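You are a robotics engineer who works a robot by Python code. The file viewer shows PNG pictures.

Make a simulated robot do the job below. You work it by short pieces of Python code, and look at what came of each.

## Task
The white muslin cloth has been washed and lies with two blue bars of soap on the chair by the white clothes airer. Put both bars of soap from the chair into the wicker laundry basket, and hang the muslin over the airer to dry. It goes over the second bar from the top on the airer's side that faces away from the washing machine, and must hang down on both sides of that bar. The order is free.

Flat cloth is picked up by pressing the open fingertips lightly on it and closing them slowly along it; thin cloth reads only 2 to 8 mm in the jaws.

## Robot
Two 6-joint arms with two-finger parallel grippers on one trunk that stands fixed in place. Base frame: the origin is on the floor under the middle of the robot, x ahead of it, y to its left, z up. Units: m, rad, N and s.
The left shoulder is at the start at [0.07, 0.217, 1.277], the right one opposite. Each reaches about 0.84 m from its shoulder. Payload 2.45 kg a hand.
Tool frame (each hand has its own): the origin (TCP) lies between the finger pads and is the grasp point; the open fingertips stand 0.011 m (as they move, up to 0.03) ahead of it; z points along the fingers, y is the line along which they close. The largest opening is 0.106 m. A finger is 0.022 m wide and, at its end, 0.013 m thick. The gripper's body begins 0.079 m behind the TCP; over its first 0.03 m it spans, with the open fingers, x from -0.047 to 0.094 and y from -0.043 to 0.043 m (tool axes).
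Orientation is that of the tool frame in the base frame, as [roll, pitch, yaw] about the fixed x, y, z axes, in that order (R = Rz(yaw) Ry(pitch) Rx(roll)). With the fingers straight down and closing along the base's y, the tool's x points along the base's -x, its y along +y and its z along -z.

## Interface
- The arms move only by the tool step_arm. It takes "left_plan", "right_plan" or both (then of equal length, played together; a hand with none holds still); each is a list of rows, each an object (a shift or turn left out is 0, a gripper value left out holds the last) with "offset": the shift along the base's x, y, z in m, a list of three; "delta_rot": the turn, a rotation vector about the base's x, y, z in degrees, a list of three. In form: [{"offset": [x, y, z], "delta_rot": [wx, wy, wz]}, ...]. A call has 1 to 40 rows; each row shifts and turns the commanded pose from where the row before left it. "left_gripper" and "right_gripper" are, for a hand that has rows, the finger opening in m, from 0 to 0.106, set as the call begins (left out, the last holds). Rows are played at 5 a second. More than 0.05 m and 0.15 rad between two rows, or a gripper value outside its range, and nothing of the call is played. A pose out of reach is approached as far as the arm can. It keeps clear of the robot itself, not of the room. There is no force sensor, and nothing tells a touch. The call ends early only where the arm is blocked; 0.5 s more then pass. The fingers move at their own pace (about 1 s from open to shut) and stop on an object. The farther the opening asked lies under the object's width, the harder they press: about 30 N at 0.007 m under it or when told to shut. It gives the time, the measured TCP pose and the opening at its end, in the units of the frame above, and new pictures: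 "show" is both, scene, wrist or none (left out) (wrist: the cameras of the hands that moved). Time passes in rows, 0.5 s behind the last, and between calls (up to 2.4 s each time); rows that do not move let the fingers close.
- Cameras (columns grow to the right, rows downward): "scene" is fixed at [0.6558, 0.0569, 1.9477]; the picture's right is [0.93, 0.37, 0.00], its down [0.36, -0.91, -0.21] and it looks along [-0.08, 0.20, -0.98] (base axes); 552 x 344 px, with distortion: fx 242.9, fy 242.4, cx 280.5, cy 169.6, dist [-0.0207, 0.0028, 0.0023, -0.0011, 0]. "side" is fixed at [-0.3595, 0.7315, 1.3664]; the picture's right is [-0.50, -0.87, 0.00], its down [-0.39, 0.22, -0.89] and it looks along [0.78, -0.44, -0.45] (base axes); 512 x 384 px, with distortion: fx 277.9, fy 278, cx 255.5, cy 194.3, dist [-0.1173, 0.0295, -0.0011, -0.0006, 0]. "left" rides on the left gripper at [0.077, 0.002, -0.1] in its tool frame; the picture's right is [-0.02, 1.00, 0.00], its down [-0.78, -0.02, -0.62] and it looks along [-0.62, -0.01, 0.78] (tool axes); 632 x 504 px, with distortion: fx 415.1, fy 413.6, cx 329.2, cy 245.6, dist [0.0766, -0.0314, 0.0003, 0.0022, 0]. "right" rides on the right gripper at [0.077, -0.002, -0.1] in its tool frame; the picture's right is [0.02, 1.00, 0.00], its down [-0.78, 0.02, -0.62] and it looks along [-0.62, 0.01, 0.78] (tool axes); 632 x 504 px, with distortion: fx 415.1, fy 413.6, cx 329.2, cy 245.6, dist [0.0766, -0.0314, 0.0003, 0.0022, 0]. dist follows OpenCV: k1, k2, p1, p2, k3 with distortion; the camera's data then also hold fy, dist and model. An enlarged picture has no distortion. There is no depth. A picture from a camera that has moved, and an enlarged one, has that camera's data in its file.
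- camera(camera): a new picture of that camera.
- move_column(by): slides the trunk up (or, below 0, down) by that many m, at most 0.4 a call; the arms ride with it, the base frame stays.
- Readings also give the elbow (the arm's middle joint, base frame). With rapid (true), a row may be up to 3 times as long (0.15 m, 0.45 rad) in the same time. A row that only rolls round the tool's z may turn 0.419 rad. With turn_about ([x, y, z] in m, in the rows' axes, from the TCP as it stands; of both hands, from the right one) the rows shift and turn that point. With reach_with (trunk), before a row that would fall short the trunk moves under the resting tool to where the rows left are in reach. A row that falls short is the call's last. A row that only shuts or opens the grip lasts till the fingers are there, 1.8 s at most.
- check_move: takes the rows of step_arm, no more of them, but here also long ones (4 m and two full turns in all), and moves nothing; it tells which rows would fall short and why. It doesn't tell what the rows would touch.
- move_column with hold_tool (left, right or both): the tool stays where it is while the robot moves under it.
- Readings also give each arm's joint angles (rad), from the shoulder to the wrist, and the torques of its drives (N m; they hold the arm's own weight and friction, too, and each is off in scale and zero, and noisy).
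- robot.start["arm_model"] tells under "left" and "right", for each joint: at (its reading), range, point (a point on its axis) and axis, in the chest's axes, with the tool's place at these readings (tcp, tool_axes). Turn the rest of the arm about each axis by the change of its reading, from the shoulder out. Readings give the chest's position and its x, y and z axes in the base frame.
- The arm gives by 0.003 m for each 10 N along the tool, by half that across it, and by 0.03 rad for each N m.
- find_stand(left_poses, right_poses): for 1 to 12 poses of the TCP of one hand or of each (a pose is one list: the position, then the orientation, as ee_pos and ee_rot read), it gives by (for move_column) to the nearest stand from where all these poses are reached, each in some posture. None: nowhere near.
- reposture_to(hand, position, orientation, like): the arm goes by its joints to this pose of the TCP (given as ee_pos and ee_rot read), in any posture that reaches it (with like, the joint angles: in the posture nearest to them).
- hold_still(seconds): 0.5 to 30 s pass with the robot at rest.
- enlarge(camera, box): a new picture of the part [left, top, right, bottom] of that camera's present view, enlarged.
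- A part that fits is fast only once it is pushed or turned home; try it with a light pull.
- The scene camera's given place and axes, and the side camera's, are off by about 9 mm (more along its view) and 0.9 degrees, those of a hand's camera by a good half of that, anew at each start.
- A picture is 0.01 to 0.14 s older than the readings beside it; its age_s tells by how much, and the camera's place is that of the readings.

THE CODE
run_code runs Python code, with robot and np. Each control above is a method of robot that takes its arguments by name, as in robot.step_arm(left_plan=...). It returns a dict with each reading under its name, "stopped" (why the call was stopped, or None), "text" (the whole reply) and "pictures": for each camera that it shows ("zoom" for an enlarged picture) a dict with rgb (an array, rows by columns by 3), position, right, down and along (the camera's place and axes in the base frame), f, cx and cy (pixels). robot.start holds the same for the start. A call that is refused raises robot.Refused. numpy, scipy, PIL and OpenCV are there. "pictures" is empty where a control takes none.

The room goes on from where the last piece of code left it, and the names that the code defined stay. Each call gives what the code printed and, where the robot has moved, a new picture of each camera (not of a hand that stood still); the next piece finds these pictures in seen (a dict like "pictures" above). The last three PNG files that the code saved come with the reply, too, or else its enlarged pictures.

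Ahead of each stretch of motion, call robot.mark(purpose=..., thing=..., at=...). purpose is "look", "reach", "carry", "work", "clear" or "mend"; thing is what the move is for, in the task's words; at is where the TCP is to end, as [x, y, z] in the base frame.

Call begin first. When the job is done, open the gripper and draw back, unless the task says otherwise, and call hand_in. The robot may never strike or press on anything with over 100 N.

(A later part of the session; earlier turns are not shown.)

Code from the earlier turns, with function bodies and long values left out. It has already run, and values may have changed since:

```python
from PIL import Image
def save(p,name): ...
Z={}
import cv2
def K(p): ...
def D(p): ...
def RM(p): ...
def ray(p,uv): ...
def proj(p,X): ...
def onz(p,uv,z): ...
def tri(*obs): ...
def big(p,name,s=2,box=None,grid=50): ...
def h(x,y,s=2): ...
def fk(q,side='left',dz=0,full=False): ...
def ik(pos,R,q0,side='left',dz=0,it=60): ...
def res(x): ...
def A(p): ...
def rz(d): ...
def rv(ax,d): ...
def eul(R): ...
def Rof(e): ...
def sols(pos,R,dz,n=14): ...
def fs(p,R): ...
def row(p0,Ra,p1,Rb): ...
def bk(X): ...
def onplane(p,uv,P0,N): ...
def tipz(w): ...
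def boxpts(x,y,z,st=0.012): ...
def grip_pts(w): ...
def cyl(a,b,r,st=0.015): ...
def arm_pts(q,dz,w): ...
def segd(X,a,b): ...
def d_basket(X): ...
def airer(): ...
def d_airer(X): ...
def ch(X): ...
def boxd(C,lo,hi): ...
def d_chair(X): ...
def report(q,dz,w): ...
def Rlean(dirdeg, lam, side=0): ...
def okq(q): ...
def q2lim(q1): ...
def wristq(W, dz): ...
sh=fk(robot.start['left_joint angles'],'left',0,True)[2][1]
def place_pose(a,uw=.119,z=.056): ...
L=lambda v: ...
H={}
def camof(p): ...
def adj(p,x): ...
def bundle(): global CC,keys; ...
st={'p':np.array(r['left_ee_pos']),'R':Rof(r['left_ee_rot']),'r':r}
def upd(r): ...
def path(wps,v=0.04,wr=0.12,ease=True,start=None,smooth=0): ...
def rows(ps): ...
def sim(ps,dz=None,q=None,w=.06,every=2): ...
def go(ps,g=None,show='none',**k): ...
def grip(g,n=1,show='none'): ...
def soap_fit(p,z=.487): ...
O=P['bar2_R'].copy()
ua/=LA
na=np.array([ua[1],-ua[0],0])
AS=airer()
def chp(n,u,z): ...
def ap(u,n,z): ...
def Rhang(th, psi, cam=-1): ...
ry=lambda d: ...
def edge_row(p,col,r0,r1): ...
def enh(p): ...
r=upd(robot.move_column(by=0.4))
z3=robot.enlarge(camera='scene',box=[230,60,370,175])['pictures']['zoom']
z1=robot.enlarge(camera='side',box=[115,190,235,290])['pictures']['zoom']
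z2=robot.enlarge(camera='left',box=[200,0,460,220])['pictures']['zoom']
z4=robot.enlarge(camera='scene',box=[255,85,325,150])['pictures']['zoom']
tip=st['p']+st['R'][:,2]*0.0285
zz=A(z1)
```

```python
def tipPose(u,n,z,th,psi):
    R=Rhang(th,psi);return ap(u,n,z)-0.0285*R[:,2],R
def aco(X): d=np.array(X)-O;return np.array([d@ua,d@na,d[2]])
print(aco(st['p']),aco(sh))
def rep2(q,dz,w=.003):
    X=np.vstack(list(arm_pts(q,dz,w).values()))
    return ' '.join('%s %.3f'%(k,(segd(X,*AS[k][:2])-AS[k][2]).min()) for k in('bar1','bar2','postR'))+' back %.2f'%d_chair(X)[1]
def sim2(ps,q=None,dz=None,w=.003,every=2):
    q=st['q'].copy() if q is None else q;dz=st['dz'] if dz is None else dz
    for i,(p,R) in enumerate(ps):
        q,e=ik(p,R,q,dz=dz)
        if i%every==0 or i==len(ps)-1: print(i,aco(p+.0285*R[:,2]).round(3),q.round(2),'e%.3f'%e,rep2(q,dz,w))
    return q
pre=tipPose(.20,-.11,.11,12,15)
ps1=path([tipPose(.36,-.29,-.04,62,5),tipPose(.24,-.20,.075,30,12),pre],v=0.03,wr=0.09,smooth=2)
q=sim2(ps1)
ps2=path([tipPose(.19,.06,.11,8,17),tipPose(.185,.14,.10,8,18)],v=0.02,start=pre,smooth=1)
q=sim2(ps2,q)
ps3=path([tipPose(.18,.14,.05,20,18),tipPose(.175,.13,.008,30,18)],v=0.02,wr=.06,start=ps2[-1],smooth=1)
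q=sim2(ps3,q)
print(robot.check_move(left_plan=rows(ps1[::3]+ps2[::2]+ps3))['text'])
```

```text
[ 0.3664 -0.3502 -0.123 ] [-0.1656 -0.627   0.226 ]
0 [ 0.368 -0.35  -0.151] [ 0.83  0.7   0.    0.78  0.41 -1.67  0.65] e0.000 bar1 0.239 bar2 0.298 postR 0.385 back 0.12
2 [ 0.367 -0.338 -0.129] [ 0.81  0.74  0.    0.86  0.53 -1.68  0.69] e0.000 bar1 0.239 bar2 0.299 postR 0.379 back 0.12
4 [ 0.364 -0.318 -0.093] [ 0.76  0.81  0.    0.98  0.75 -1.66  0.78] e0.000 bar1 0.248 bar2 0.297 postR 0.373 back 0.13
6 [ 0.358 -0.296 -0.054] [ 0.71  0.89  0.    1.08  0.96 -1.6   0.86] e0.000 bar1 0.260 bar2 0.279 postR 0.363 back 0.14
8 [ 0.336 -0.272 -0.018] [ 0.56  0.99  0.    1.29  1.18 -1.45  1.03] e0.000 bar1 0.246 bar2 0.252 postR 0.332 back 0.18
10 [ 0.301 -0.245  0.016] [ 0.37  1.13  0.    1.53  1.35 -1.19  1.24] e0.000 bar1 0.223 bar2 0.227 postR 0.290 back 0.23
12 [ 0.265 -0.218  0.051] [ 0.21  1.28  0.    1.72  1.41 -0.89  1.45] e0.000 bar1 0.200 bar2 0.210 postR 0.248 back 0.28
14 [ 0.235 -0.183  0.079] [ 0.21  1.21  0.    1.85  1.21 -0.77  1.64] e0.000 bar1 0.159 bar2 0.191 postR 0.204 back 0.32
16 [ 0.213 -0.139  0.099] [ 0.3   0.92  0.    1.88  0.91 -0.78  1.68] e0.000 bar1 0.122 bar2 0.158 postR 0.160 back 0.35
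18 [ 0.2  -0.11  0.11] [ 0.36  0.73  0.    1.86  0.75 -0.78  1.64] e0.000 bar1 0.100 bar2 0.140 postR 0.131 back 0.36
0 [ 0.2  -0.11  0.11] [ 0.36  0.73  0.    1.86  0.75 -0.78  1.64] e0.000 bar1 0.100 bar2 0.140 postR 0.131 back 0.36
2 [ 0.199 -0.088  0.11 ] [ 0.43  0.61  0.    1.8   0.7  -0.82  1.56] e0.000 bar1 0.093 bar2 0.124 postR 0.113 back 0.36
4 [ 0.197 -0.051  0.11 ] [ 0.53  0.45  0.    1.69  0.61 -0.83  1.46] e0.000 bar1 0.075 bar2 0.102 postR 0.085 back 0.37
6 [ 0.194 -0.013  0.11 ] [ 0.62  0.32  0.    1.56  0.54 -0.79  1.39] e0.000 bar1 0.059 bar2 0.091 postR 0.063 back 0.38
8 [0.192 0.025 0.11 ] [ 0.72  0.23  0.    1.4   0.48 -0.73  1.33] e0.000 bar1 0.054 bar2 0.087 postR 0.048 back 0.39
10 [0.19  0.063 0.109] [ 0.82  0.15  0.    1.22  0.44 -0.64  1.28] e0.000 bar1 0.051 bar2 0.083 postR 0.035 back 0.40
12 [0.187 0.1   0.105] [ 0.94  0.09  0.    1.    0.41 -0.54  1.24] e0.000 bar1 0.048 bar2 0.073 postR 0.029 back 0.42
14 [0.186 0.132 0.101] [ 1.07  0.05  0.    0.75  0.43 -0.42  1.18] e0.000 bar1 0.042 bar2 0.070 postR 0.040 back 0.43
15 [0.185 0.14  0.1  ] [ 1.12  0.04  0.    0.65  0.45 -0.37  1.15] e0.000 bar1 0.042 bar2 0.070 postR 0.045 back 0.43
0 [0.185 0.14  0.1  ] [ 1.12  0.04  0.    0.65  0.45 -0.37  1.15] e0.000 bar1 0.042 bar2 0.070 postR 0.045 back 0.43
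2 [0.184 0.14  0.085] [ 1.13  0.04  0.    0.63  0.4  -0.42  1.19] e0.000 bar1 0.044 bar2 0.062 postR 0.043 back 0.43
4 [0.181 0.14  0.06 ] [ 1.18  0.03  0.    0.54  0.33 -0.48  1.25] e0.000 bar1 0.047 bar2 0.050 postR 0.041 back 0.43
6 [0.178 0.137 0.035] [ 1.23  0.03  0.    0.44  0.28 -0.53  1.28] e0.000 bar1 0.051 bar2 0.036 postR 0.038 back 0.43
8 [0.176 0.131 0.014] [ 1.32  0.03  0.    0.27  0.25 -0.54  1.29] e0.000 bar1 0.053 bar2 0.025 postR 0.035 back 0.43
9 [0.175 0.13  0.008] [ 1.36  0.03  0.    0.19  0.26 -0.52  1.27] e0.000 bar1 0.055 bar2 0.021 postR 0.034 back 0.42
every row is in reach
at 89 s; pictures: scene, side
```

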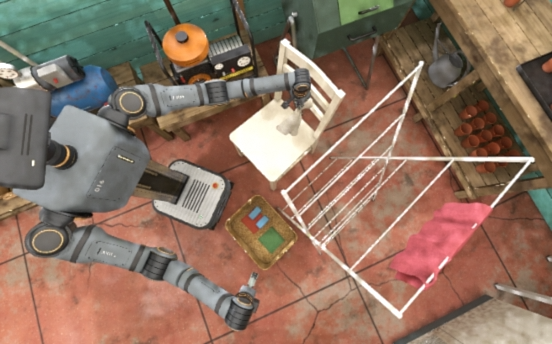

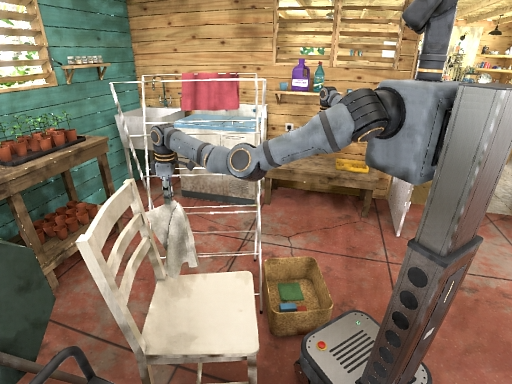

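```python
pre=tipPose(.205,-.10,.10,12,15)
ps1=path([tipPose(.33,-.27,-.05,65,5),tipPose(.235,-.18,.06,34,12),pre],v=0.028,wr=0.08,smooth=2)
q=sim2(ps1,every=3)
c=robot.check_move(left_plan=rows(ps1))['text'];print(c)
if 'every row' in c:
    robot.mark(purpose='carry',thing='white muslin cloth',at=L(tipPose(.175,.13,.02,24,18)[0]))
    r=go(ps1)
    H['p']=robot.camera(camera='left')['pictures']['left'];H['p']['cam']='left';big(H['p'],'a.png')
    z1=robot.enlarge(camera='side',box=[130,60,300,220])['pictures']['zoom'];big(z1,'b.png')
    z3=robot.enlarge(camera='scene',box=[240,100,400,230])['pictures']['zoom'];big(z3,'c.png')
```

```text
0 [ 0.368 -0.35  -0.151] [ 0.83  0.7   0.    0.78  0.41 -1.67  0.65] e0.000 bar1 0.239 bar2 0.298 postR 0.385 back 0.12
3 [ 0.354 -0.321 -0.115] [ 0.77  0.75  0.    0.96  0.62 -1.69  0.76] e0.000 bar1 0.234 bar2 0.288 postR 0.363 back 0.13
6 [ 0.334 -0.28  -0.064] [ 0.7   0.82  0.    1.14  0.88 -1.64  0.93] e0.000 bar1 0.235 bar2 0.264 postR 0.333 back 0.16
9 [ 0.3   -0.241 -0.016] [ 0.55  0.92  0.    1.41  1.1  -1.46  1.16] e0.000 bar1 0.221 bar2 0.221 postR 0.285 back 0.21
12 [ 0.261 -0.204  0.029] [ 0.41  1.01  0.    1.65  1.18 -1.21  1.39] e0.000 bar1 0.187 bar2 0.190 postR 0.234 back 0.27
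15 [ 0.23  -0.164  0.067] [ 0.35  0.97  0.    1.8   1.06 -0.99  1.57] e0.000 bar1 0.156 bar2 0.168 postR 0.186 back 0.32
18 [ 0.212 -0.119  0.091] [ 0.36  0.77  0.    1.82  0.84 -0.83  1.59] e0.000 bar1 0.119 bar2 0.136 postR 0.146 back 0.34
20 [ 0.205 -0.1    0.1  ] [ 0.38  0.67  0.    1.81  0.75 -0.77  1.57] e0.000 bar1 0.106 bar2 0.126 postR 0.128 back 0.35
every row is in reach
t 94.5 stop None p [0.6741 0.335  1.157 ] rot [-1.786, -0.001, -1.737] w 0.0023 q [ 0.367  0.698  0.     1.845  0.733 -0.78   1.621] tq [17.67, 6.42, -0.19, 5.49, -0.02, 2.07, -0.13] dz -0.025
at 96 s; pictures: scene, left, side, a.png, b.png, c.png
```

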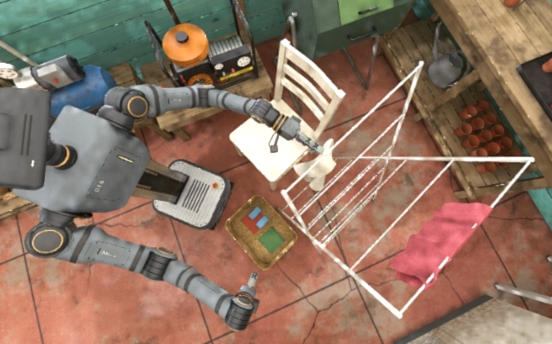

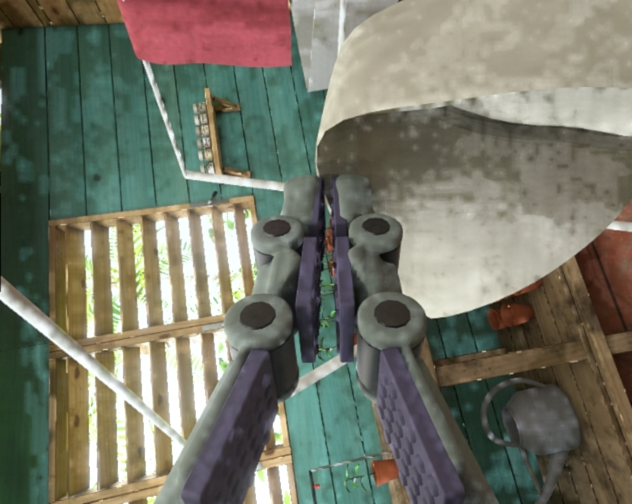

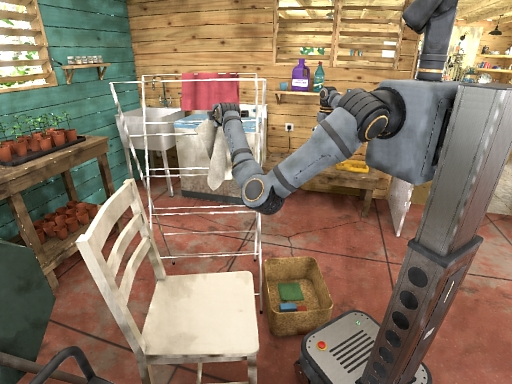

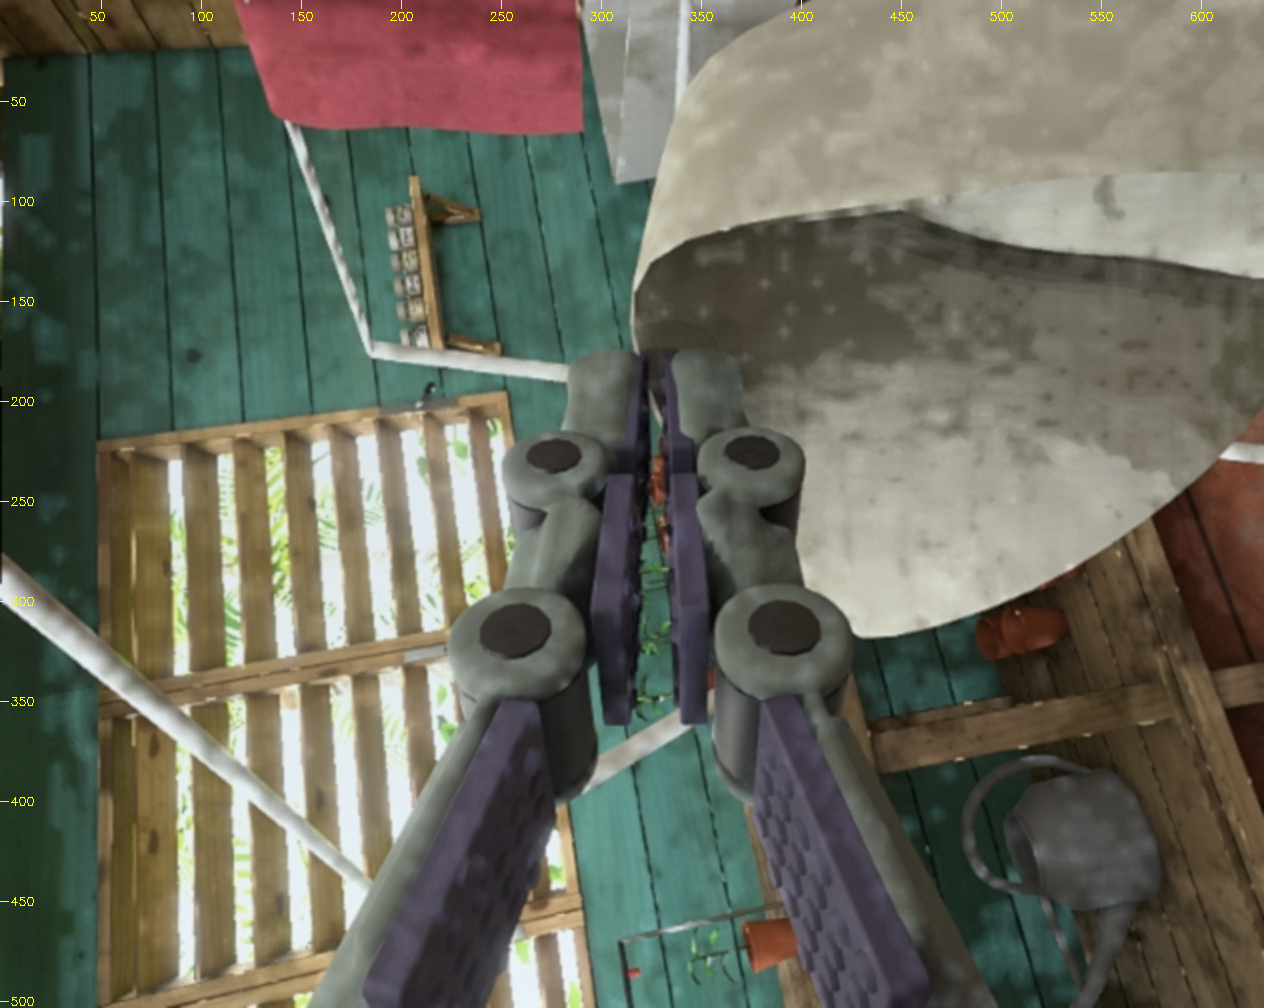

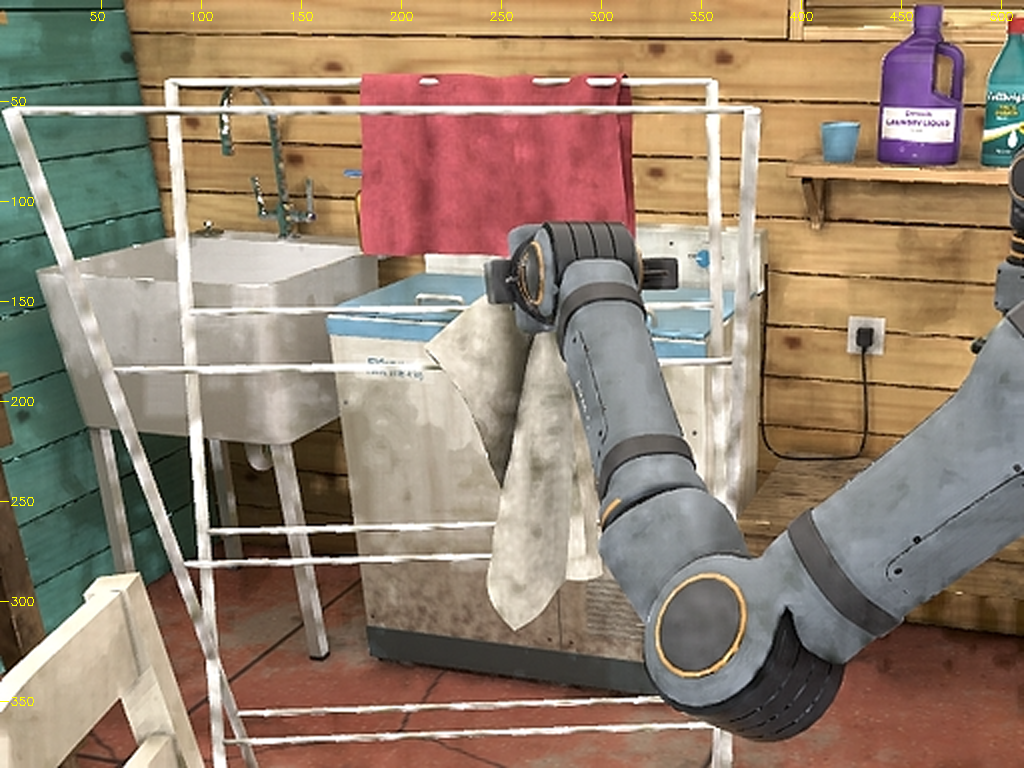

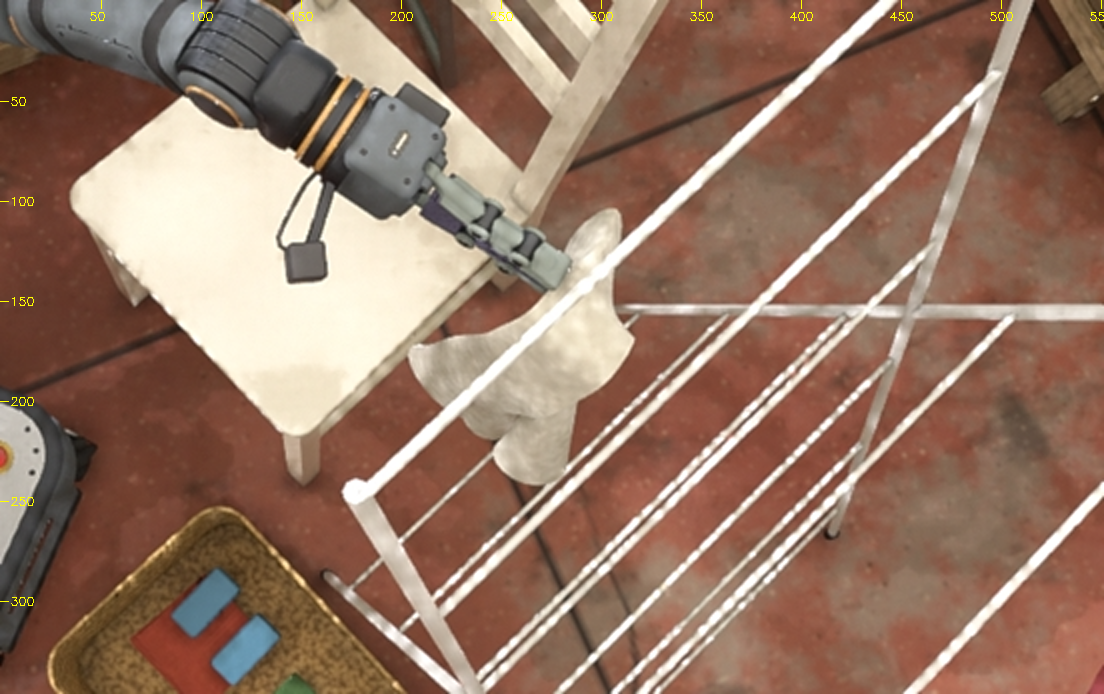

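```python
def overlay(p,name,s=2,extra=None):
    im=cv2.resize(p['rgb'],None,fx=s,fy=s,interpolation=cv2.INTER_CUBIC).copy();a=A(p)
    for k,(x,y,_) in AS.items():
        X=np.linspace(x,y,40);c=(X-a['position'])@RM(a).T;m=(c[:,2]>.03)&(np.hypot(c[:,0],c[:,1])<1.2*c[:,2])
        if m.any():
            for uv in proj(a,X[m]): cv2.circle(im,tuple(int(v) for v in (uv+.5)*s),2,(255,0,0) if k=='bar2' else (0,120,255),-1)
    if extra is not None:
        for uv in proj(a,extra): cv2.circle(im,tuple(int(v) for v in (uv+.5)*s),1,(0,255,0),-1)
    Image.fromarray(im).save(name)
X=np.vstack([v for k,v in arm_pts(st['q'],st['dz'],.003).items() if k in('grip','wrist')])
overlay(H['p'],'a.png');overlay(z3,'b.png',extra=X[::2]);overlay(z1,'c.png',extra=X[::2])
```

```text
at 96 s; pictures: a.png, b.png, c.png
```

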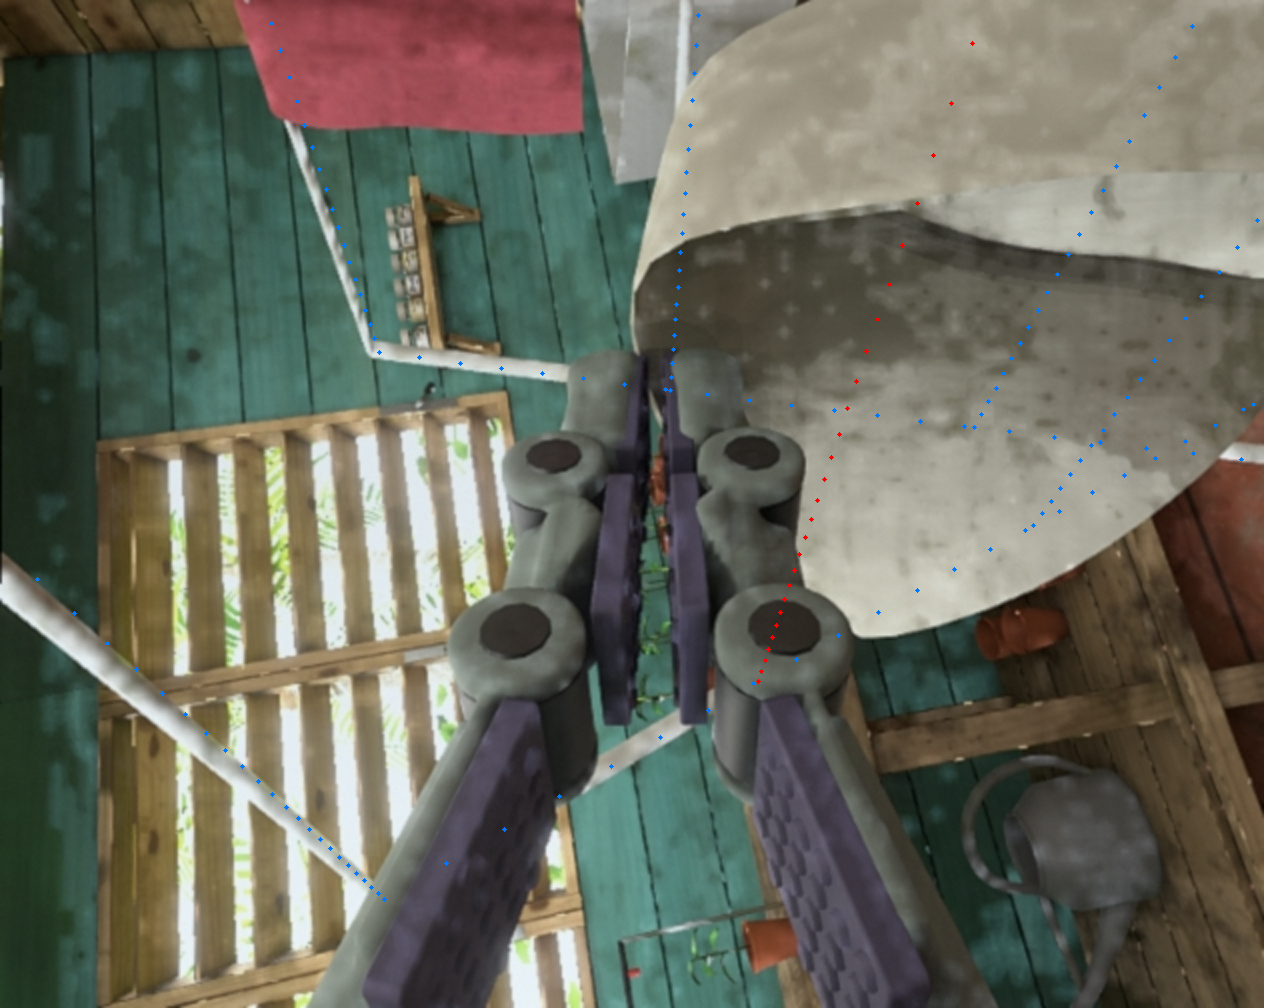

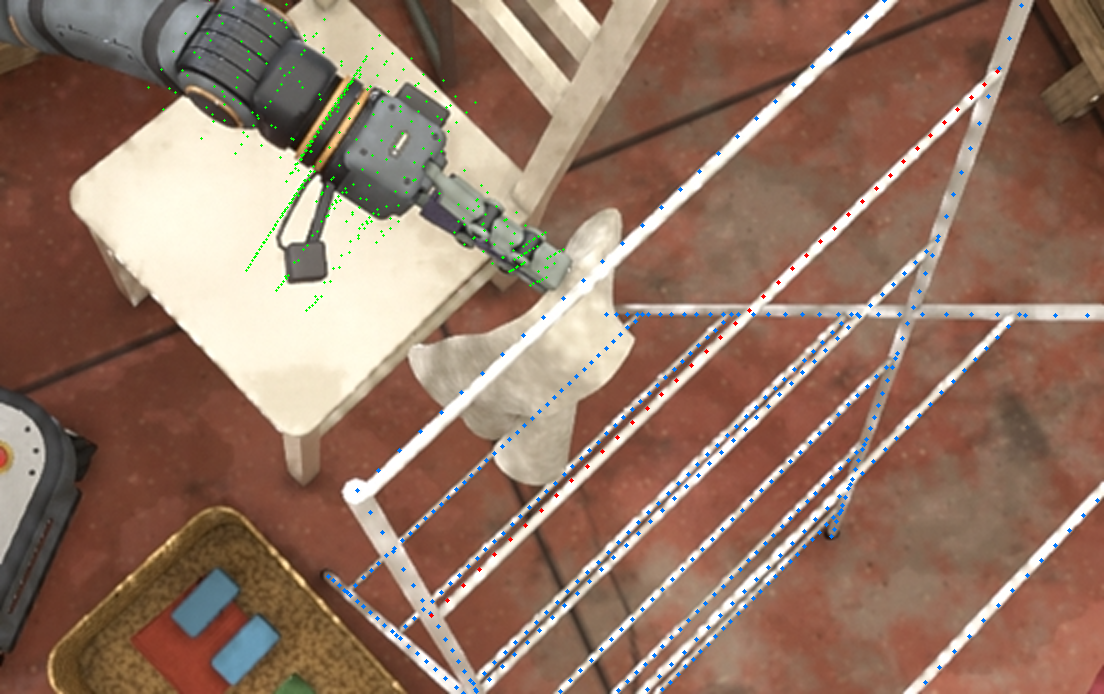

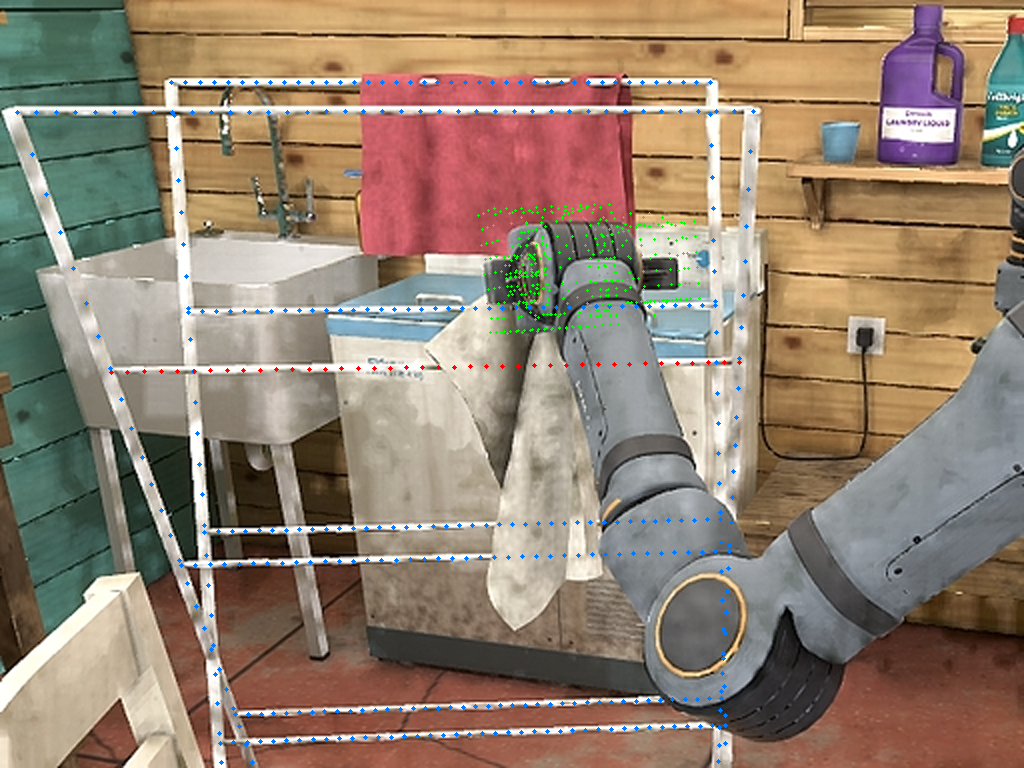

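```python
ps2=path([tipPose(.195,.05,.108,8,17),tipPose(.187,.138,.098,8,18)],v=0.02,smooth=1)
q=sim2(ps2,every=3)
c=robot.check_move(left_plan=rows(ps2))['text'];print(c)
def look(tag):
    H[tag]=robot.camera(camera='left')['pictures']['left'];H[tag]['cam']='left';overlay(H[tag],'a.png')
    Z[tag+'s']=robot.enlarge(camera='side',box=[160,80,290,195])['pictures']['zoom'];big(Z[tag+'s'],'b.png')
    Z[tag+'c']=robot.enlarge(camera='scene',box=[280,130,420,240])['pictures']['zoom'];big(Z[tag+'c'],'c.png')
if 'every row' in c:
    r=go(ps2);print(aco(st['p']+.0285*st['R'][:,2]));look('q')
```

```text
0 [ 0.203 -0.102  0.1  ] [ 0.38  0.67  0.    1.82  0.73 -0.79  1.6 ] e0.000 bar1 0.106 bar2 0.127 postR 0.127 back 0.35
3 [ 0.201 -0.063  0.102] [ 0.49  0.5   0.    1.71  0.64 -0.82  1.49] e0.000 bar1 0.088 bar2 0.102 postR 0.097 back 0.36
6 [ 0.198 -0.009  0.105] [ 0.63  0.31  0.    1.53  0.54 -0.77  1.37] e0.000 bar1 0.063 bar2 0.085 postR 0.065 back 0.37
9 [0.195 0.046 0.107] [ 0.77  0.19  0.    1.29  0.47 -0.67  1.29] e0.000 bar1 0.055 bar2 0.086 postR 0.045 back 0.39
12 [0.19  0.1   0.102] [ 0.94  0.1   0.    0.99  0.43 -0.53  1.23] e0.000 bar1 0.050 bar2 0.070 postR 0.032 back 0.41
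15 [0.187 0.138 0.098] [ 1.11  0.05  0.    0.66  0.46 -0.38  1.14] e0.000 bar1 0.044 bar2 0.068 postR 0.045 back 0.43
every row is in reach
t 100.6 stop None p [0.8842 0.2188 1.1521] rot [-1.712, 0.001, -1.699] w 0.0023 q [ 1.079  0.054  0.     0.737  0.447 -0.415  1.155] tq [28.82, 0.69, -0.37, 7.86, 0.12, 1.68, -0.07] dz -0.025
[0.1872 0.138  0.0973]
at 101 s; pictures: scene, left, side, a.png, b.png, c.png
```

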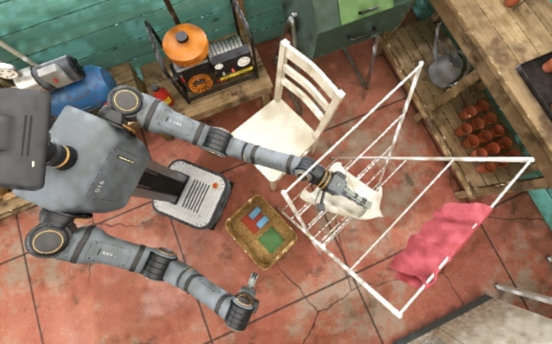

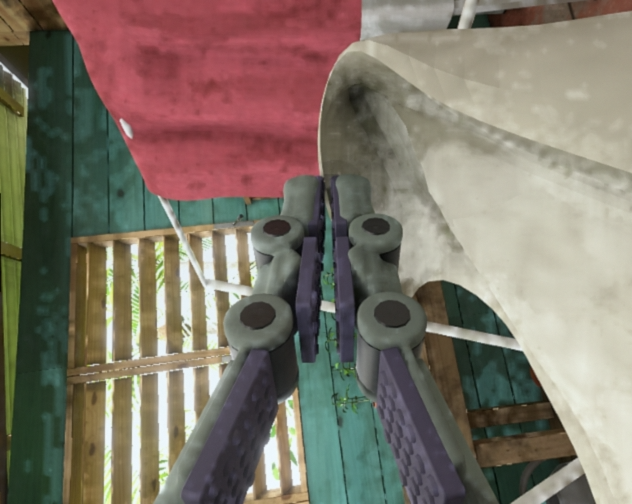

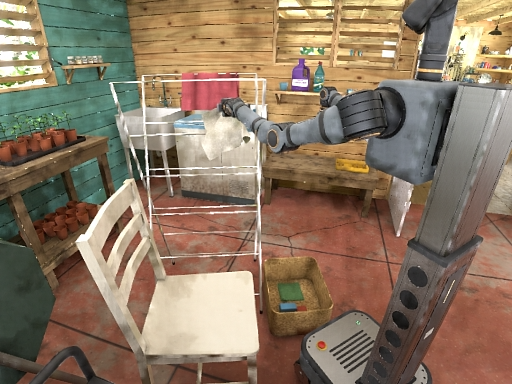

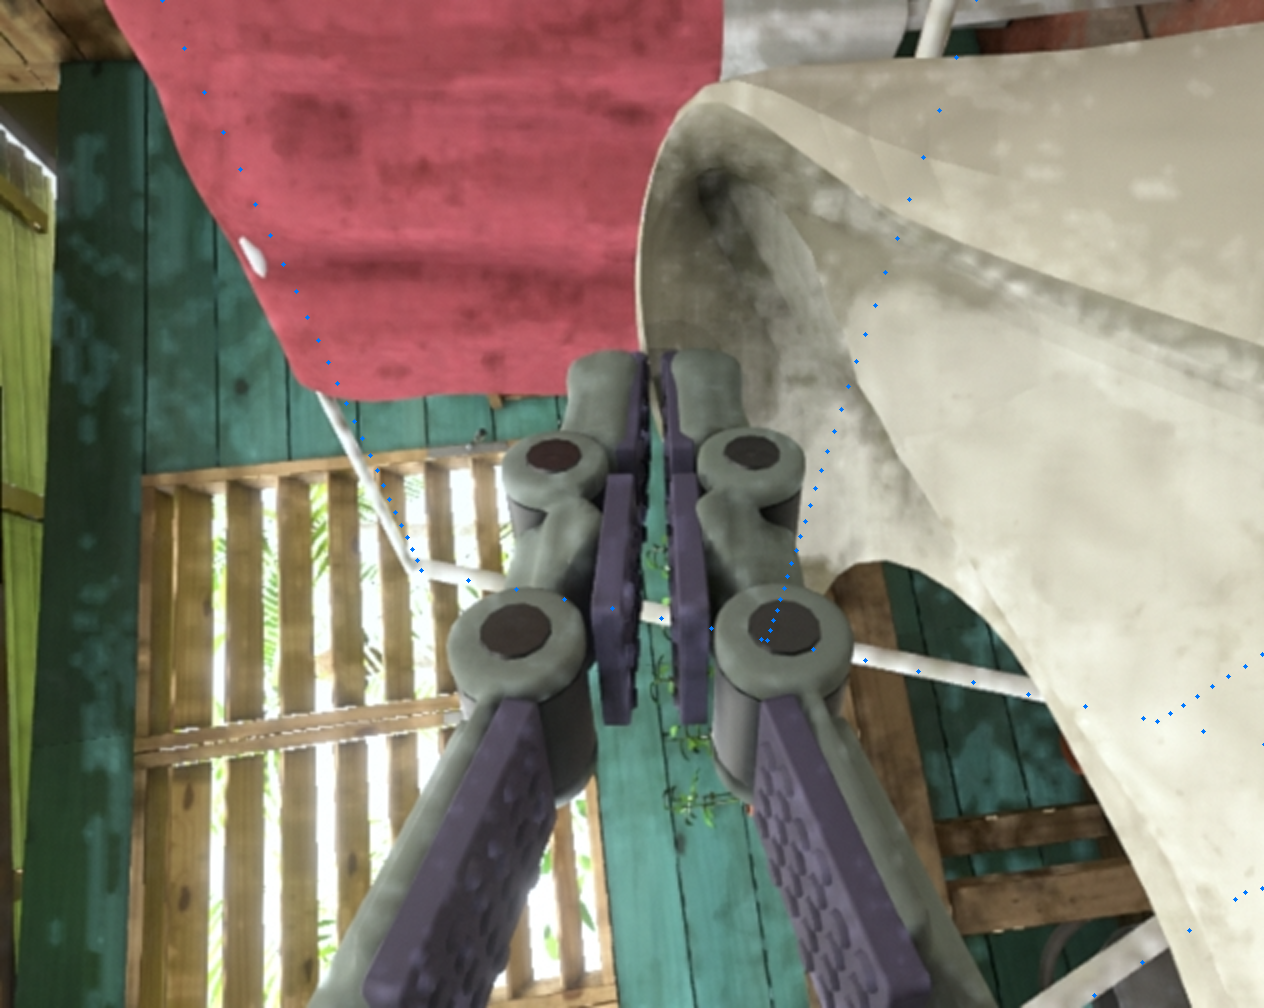

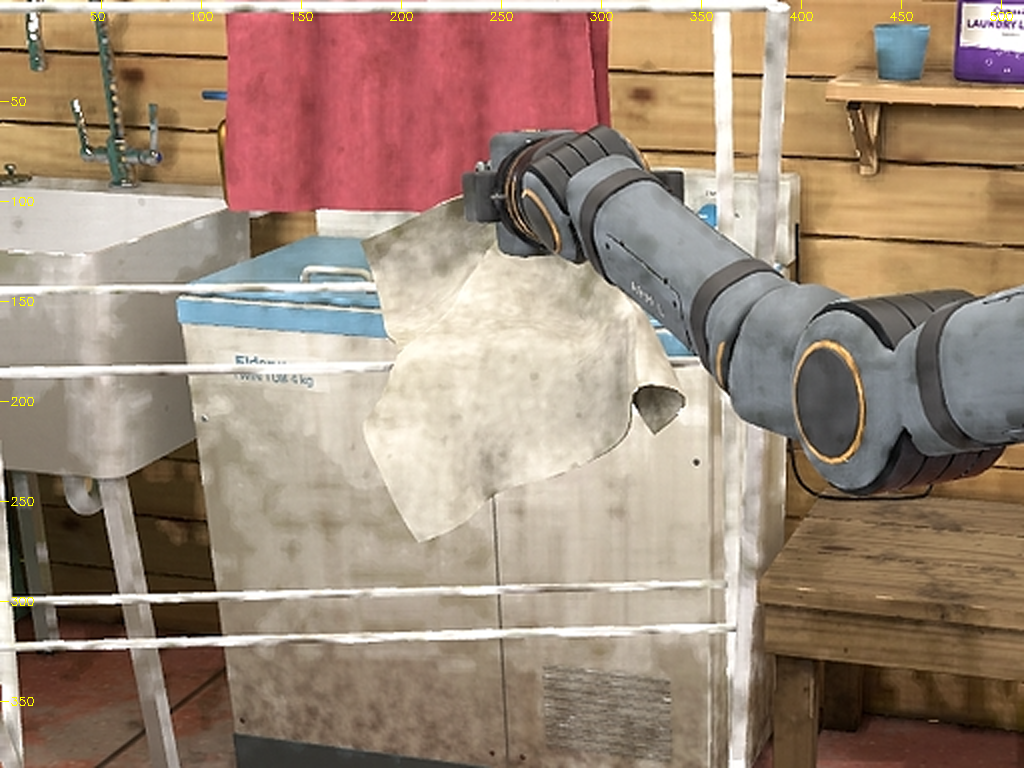

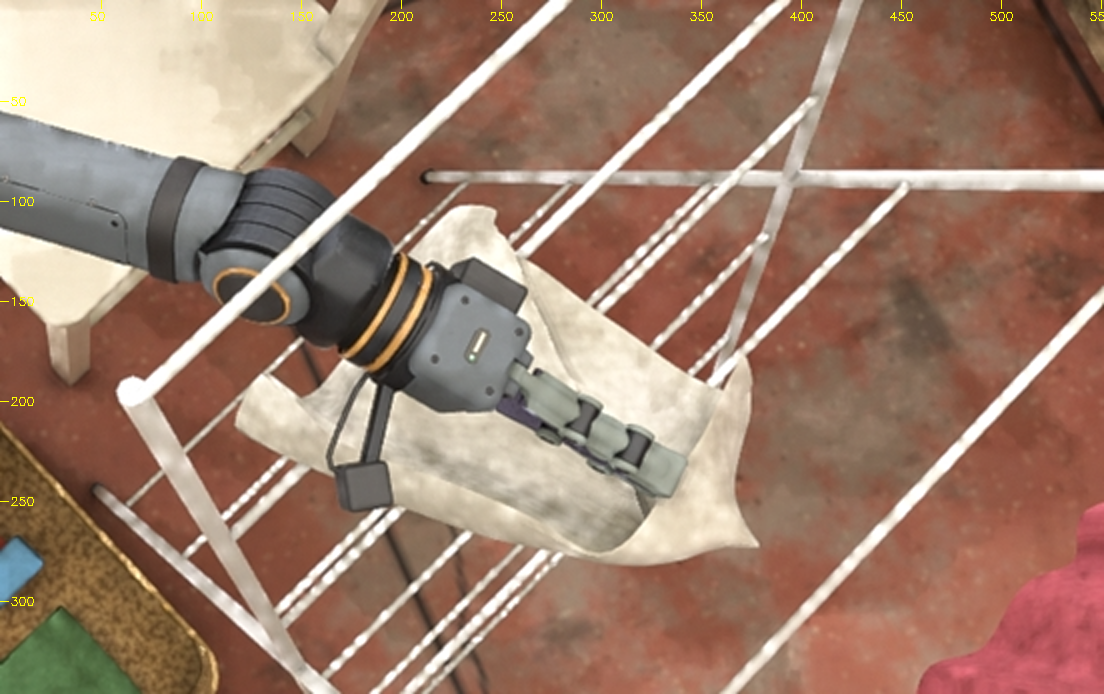

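```python
zs=A(Z['qs']);zc=A(Z['qc'])
for c in [(420,541),(365,425),(393,368),(495,494),(610,450),(655,433),(685,400),(365,238)]:
    print(c,[aco(onplane(zs,h(*c),O+n*na,na)).round(3) for n in(0,-.03,-.06)])
for nm,a,b in [('tubecorner',(655,433),(268,375)),('tubeouter',(685,400),(237,425)),('bulge',(365,425),(485,208)),('wing',(365,238),(745,355))]:
    X,e=tri((zs,h(*a)),(zc,h(*b)));print(nm,aco(X),e)
z1=robot.enlarge(camera='side',box=[190,100,270,170])['pictures']['zoom'];big(enh(z1),'a.png')
z3=robot.enlarge(camera='scene',box=[300,150,400,230])['pictures']['zoom'];big(enh(z3),'b.png')
H['rq']=robot.camera(camera='right')['pictures']['right']
```

```text
(420, 541) [array([ 0.241,  0.   , -0.126]), array([ 0.238, -0.03 , -0.115]), array([ 0.235, -0.06 , -0.104])]
(365, 425) [array([ 0.273, -0.   , -0.04 ]), array([ 0.269, -0.03 , -0.032]), array([ 0.265, -0.06 , -0.023])]
(393, 368) [array([ 0.25 , -0.   , -0.001]), array([ 0.247, -0.03 ,  0.007]), array([ 0.244, -0.06 ,  0.014])]
(495, 494) [array([ 0.186, -0.   , -0.092]), array([ 0.184, -0.03 , -0.082]), array([ 0.183, -0.06 , -0.072])]
(610, 450) [array([ 0.104, -0.   , -0.062]), array([ 0.104, -0.03 , -0.052]), array([ 0.105, -0.06 , -0.043])]
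(655, 433) [array([ 0.072, -0.   , -0.05 ]), array([ 0.073, -0.03 , -0.041]), array([ 0.074, -0.06 , -0.032])]
(685, 400) [array([ 0.051,  0.   , -0.027]), array([ 0.052, -0.03 , -0.018]), array([ 0.054, -0.06 , -0.01 ])]
(365, 238) [array([0.262, 0.   , 0.086]), array([ 0.259, -0.03 ,  0.092]), array([ 0.255, -0.06 ,  0.097])]
tubecorner [ 0.0827 -0.0523 -0.0327] [0.0089, 0.0089]
tubeouter [ 0.0535 -0.0422 -0.015 ] [0.0004, 0.0004]
bulge [ 0.2675 -0.0341 -0.0309] [0.001, 0.001]
wing [0.2774 0.1243 0.0633] [0.0015, 0.0015]
at 101 s; pictures: a.png, b.png
```

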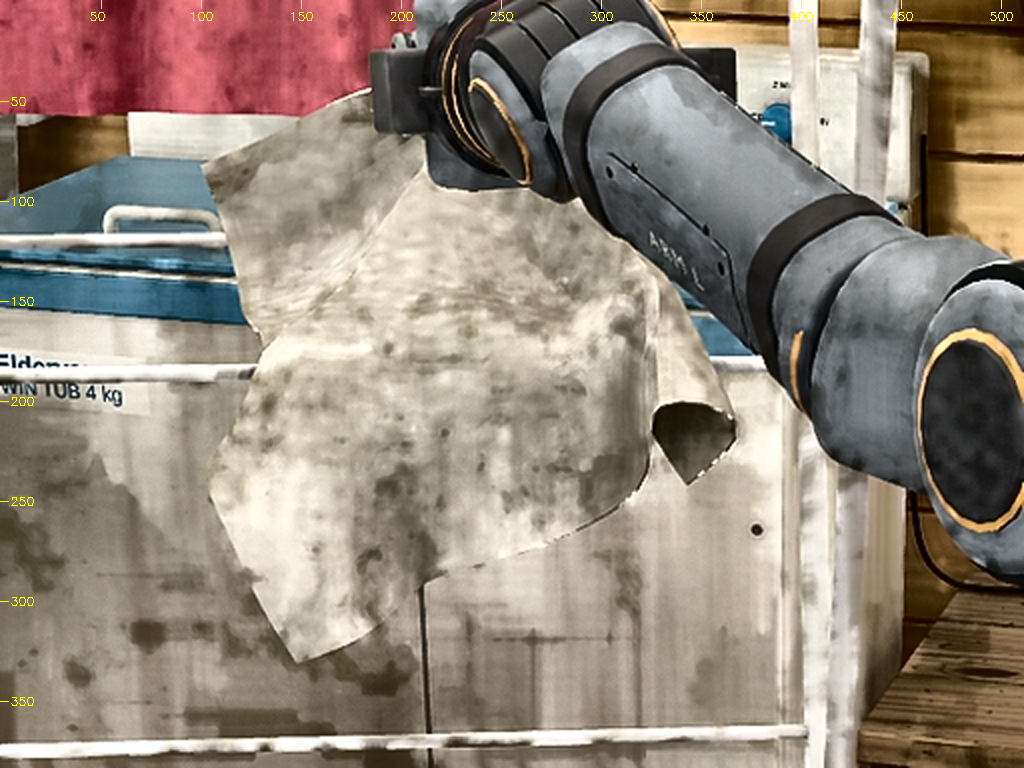

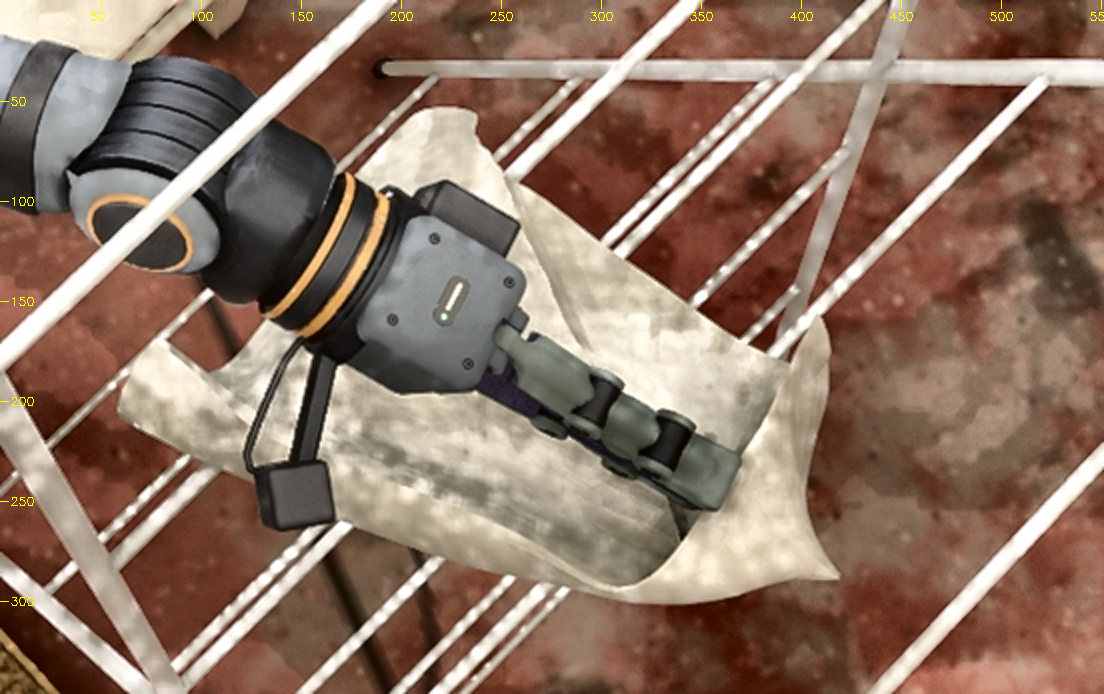

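```python
ps=path([tipPose(.19,.10,.10,8,17.5),tipPose(.192,.068,.088,9,17)],v=0.014,smooth=1)
q=sim2(ps,every=3)
r=go(ps);print(aco(st['p']+.0285*st['R'][:,2]));look('r')
```

```text
0 [0.187 0.138 0.097] [ 1.11  0.05  0.    0.66  0.49 -0.38  1.11] e0.000 bar1 0.043 bar2 0.067 postR 0.045 back 0.43
3 [0.189 0.114 0.099] [ 0.99  0.08  0.    0.89  0.44 -0.48  1.19] e0.000 bar1 0.049 bar2 0.067 postR 0.033 back 0.42
6 [0.191 0.081 0.093] [ 0.86  0.12  0.    1.1   0.44 -0.58  1.24] e0.000 bar1 0.065 bar2 0.063 postR 0.035 back 0.40
8 [0.192 0.068 0.088] [ 0.82  0.15  0.    1.17  0.46 -0.61  1.25] e0.000 bar1 0.069 bar2 0.063 postR 0.037 back 0.39
t 104.3 stop None p [0.8233 0.253  1.1449] rot [-1.725, -0.001, -1.703] w 0.0023 q [ 0.801  0.148  0.     1.211  0.443 -0.623  1.272] tq [26.58, 1.01, -0.14, 7.24, 0.22, 1.88, -0.16] dz -0.025
[0.1925 0.0684 0.0897]
at 105 s; pictures: scene, left, side, a.png, b.png, c.png
```

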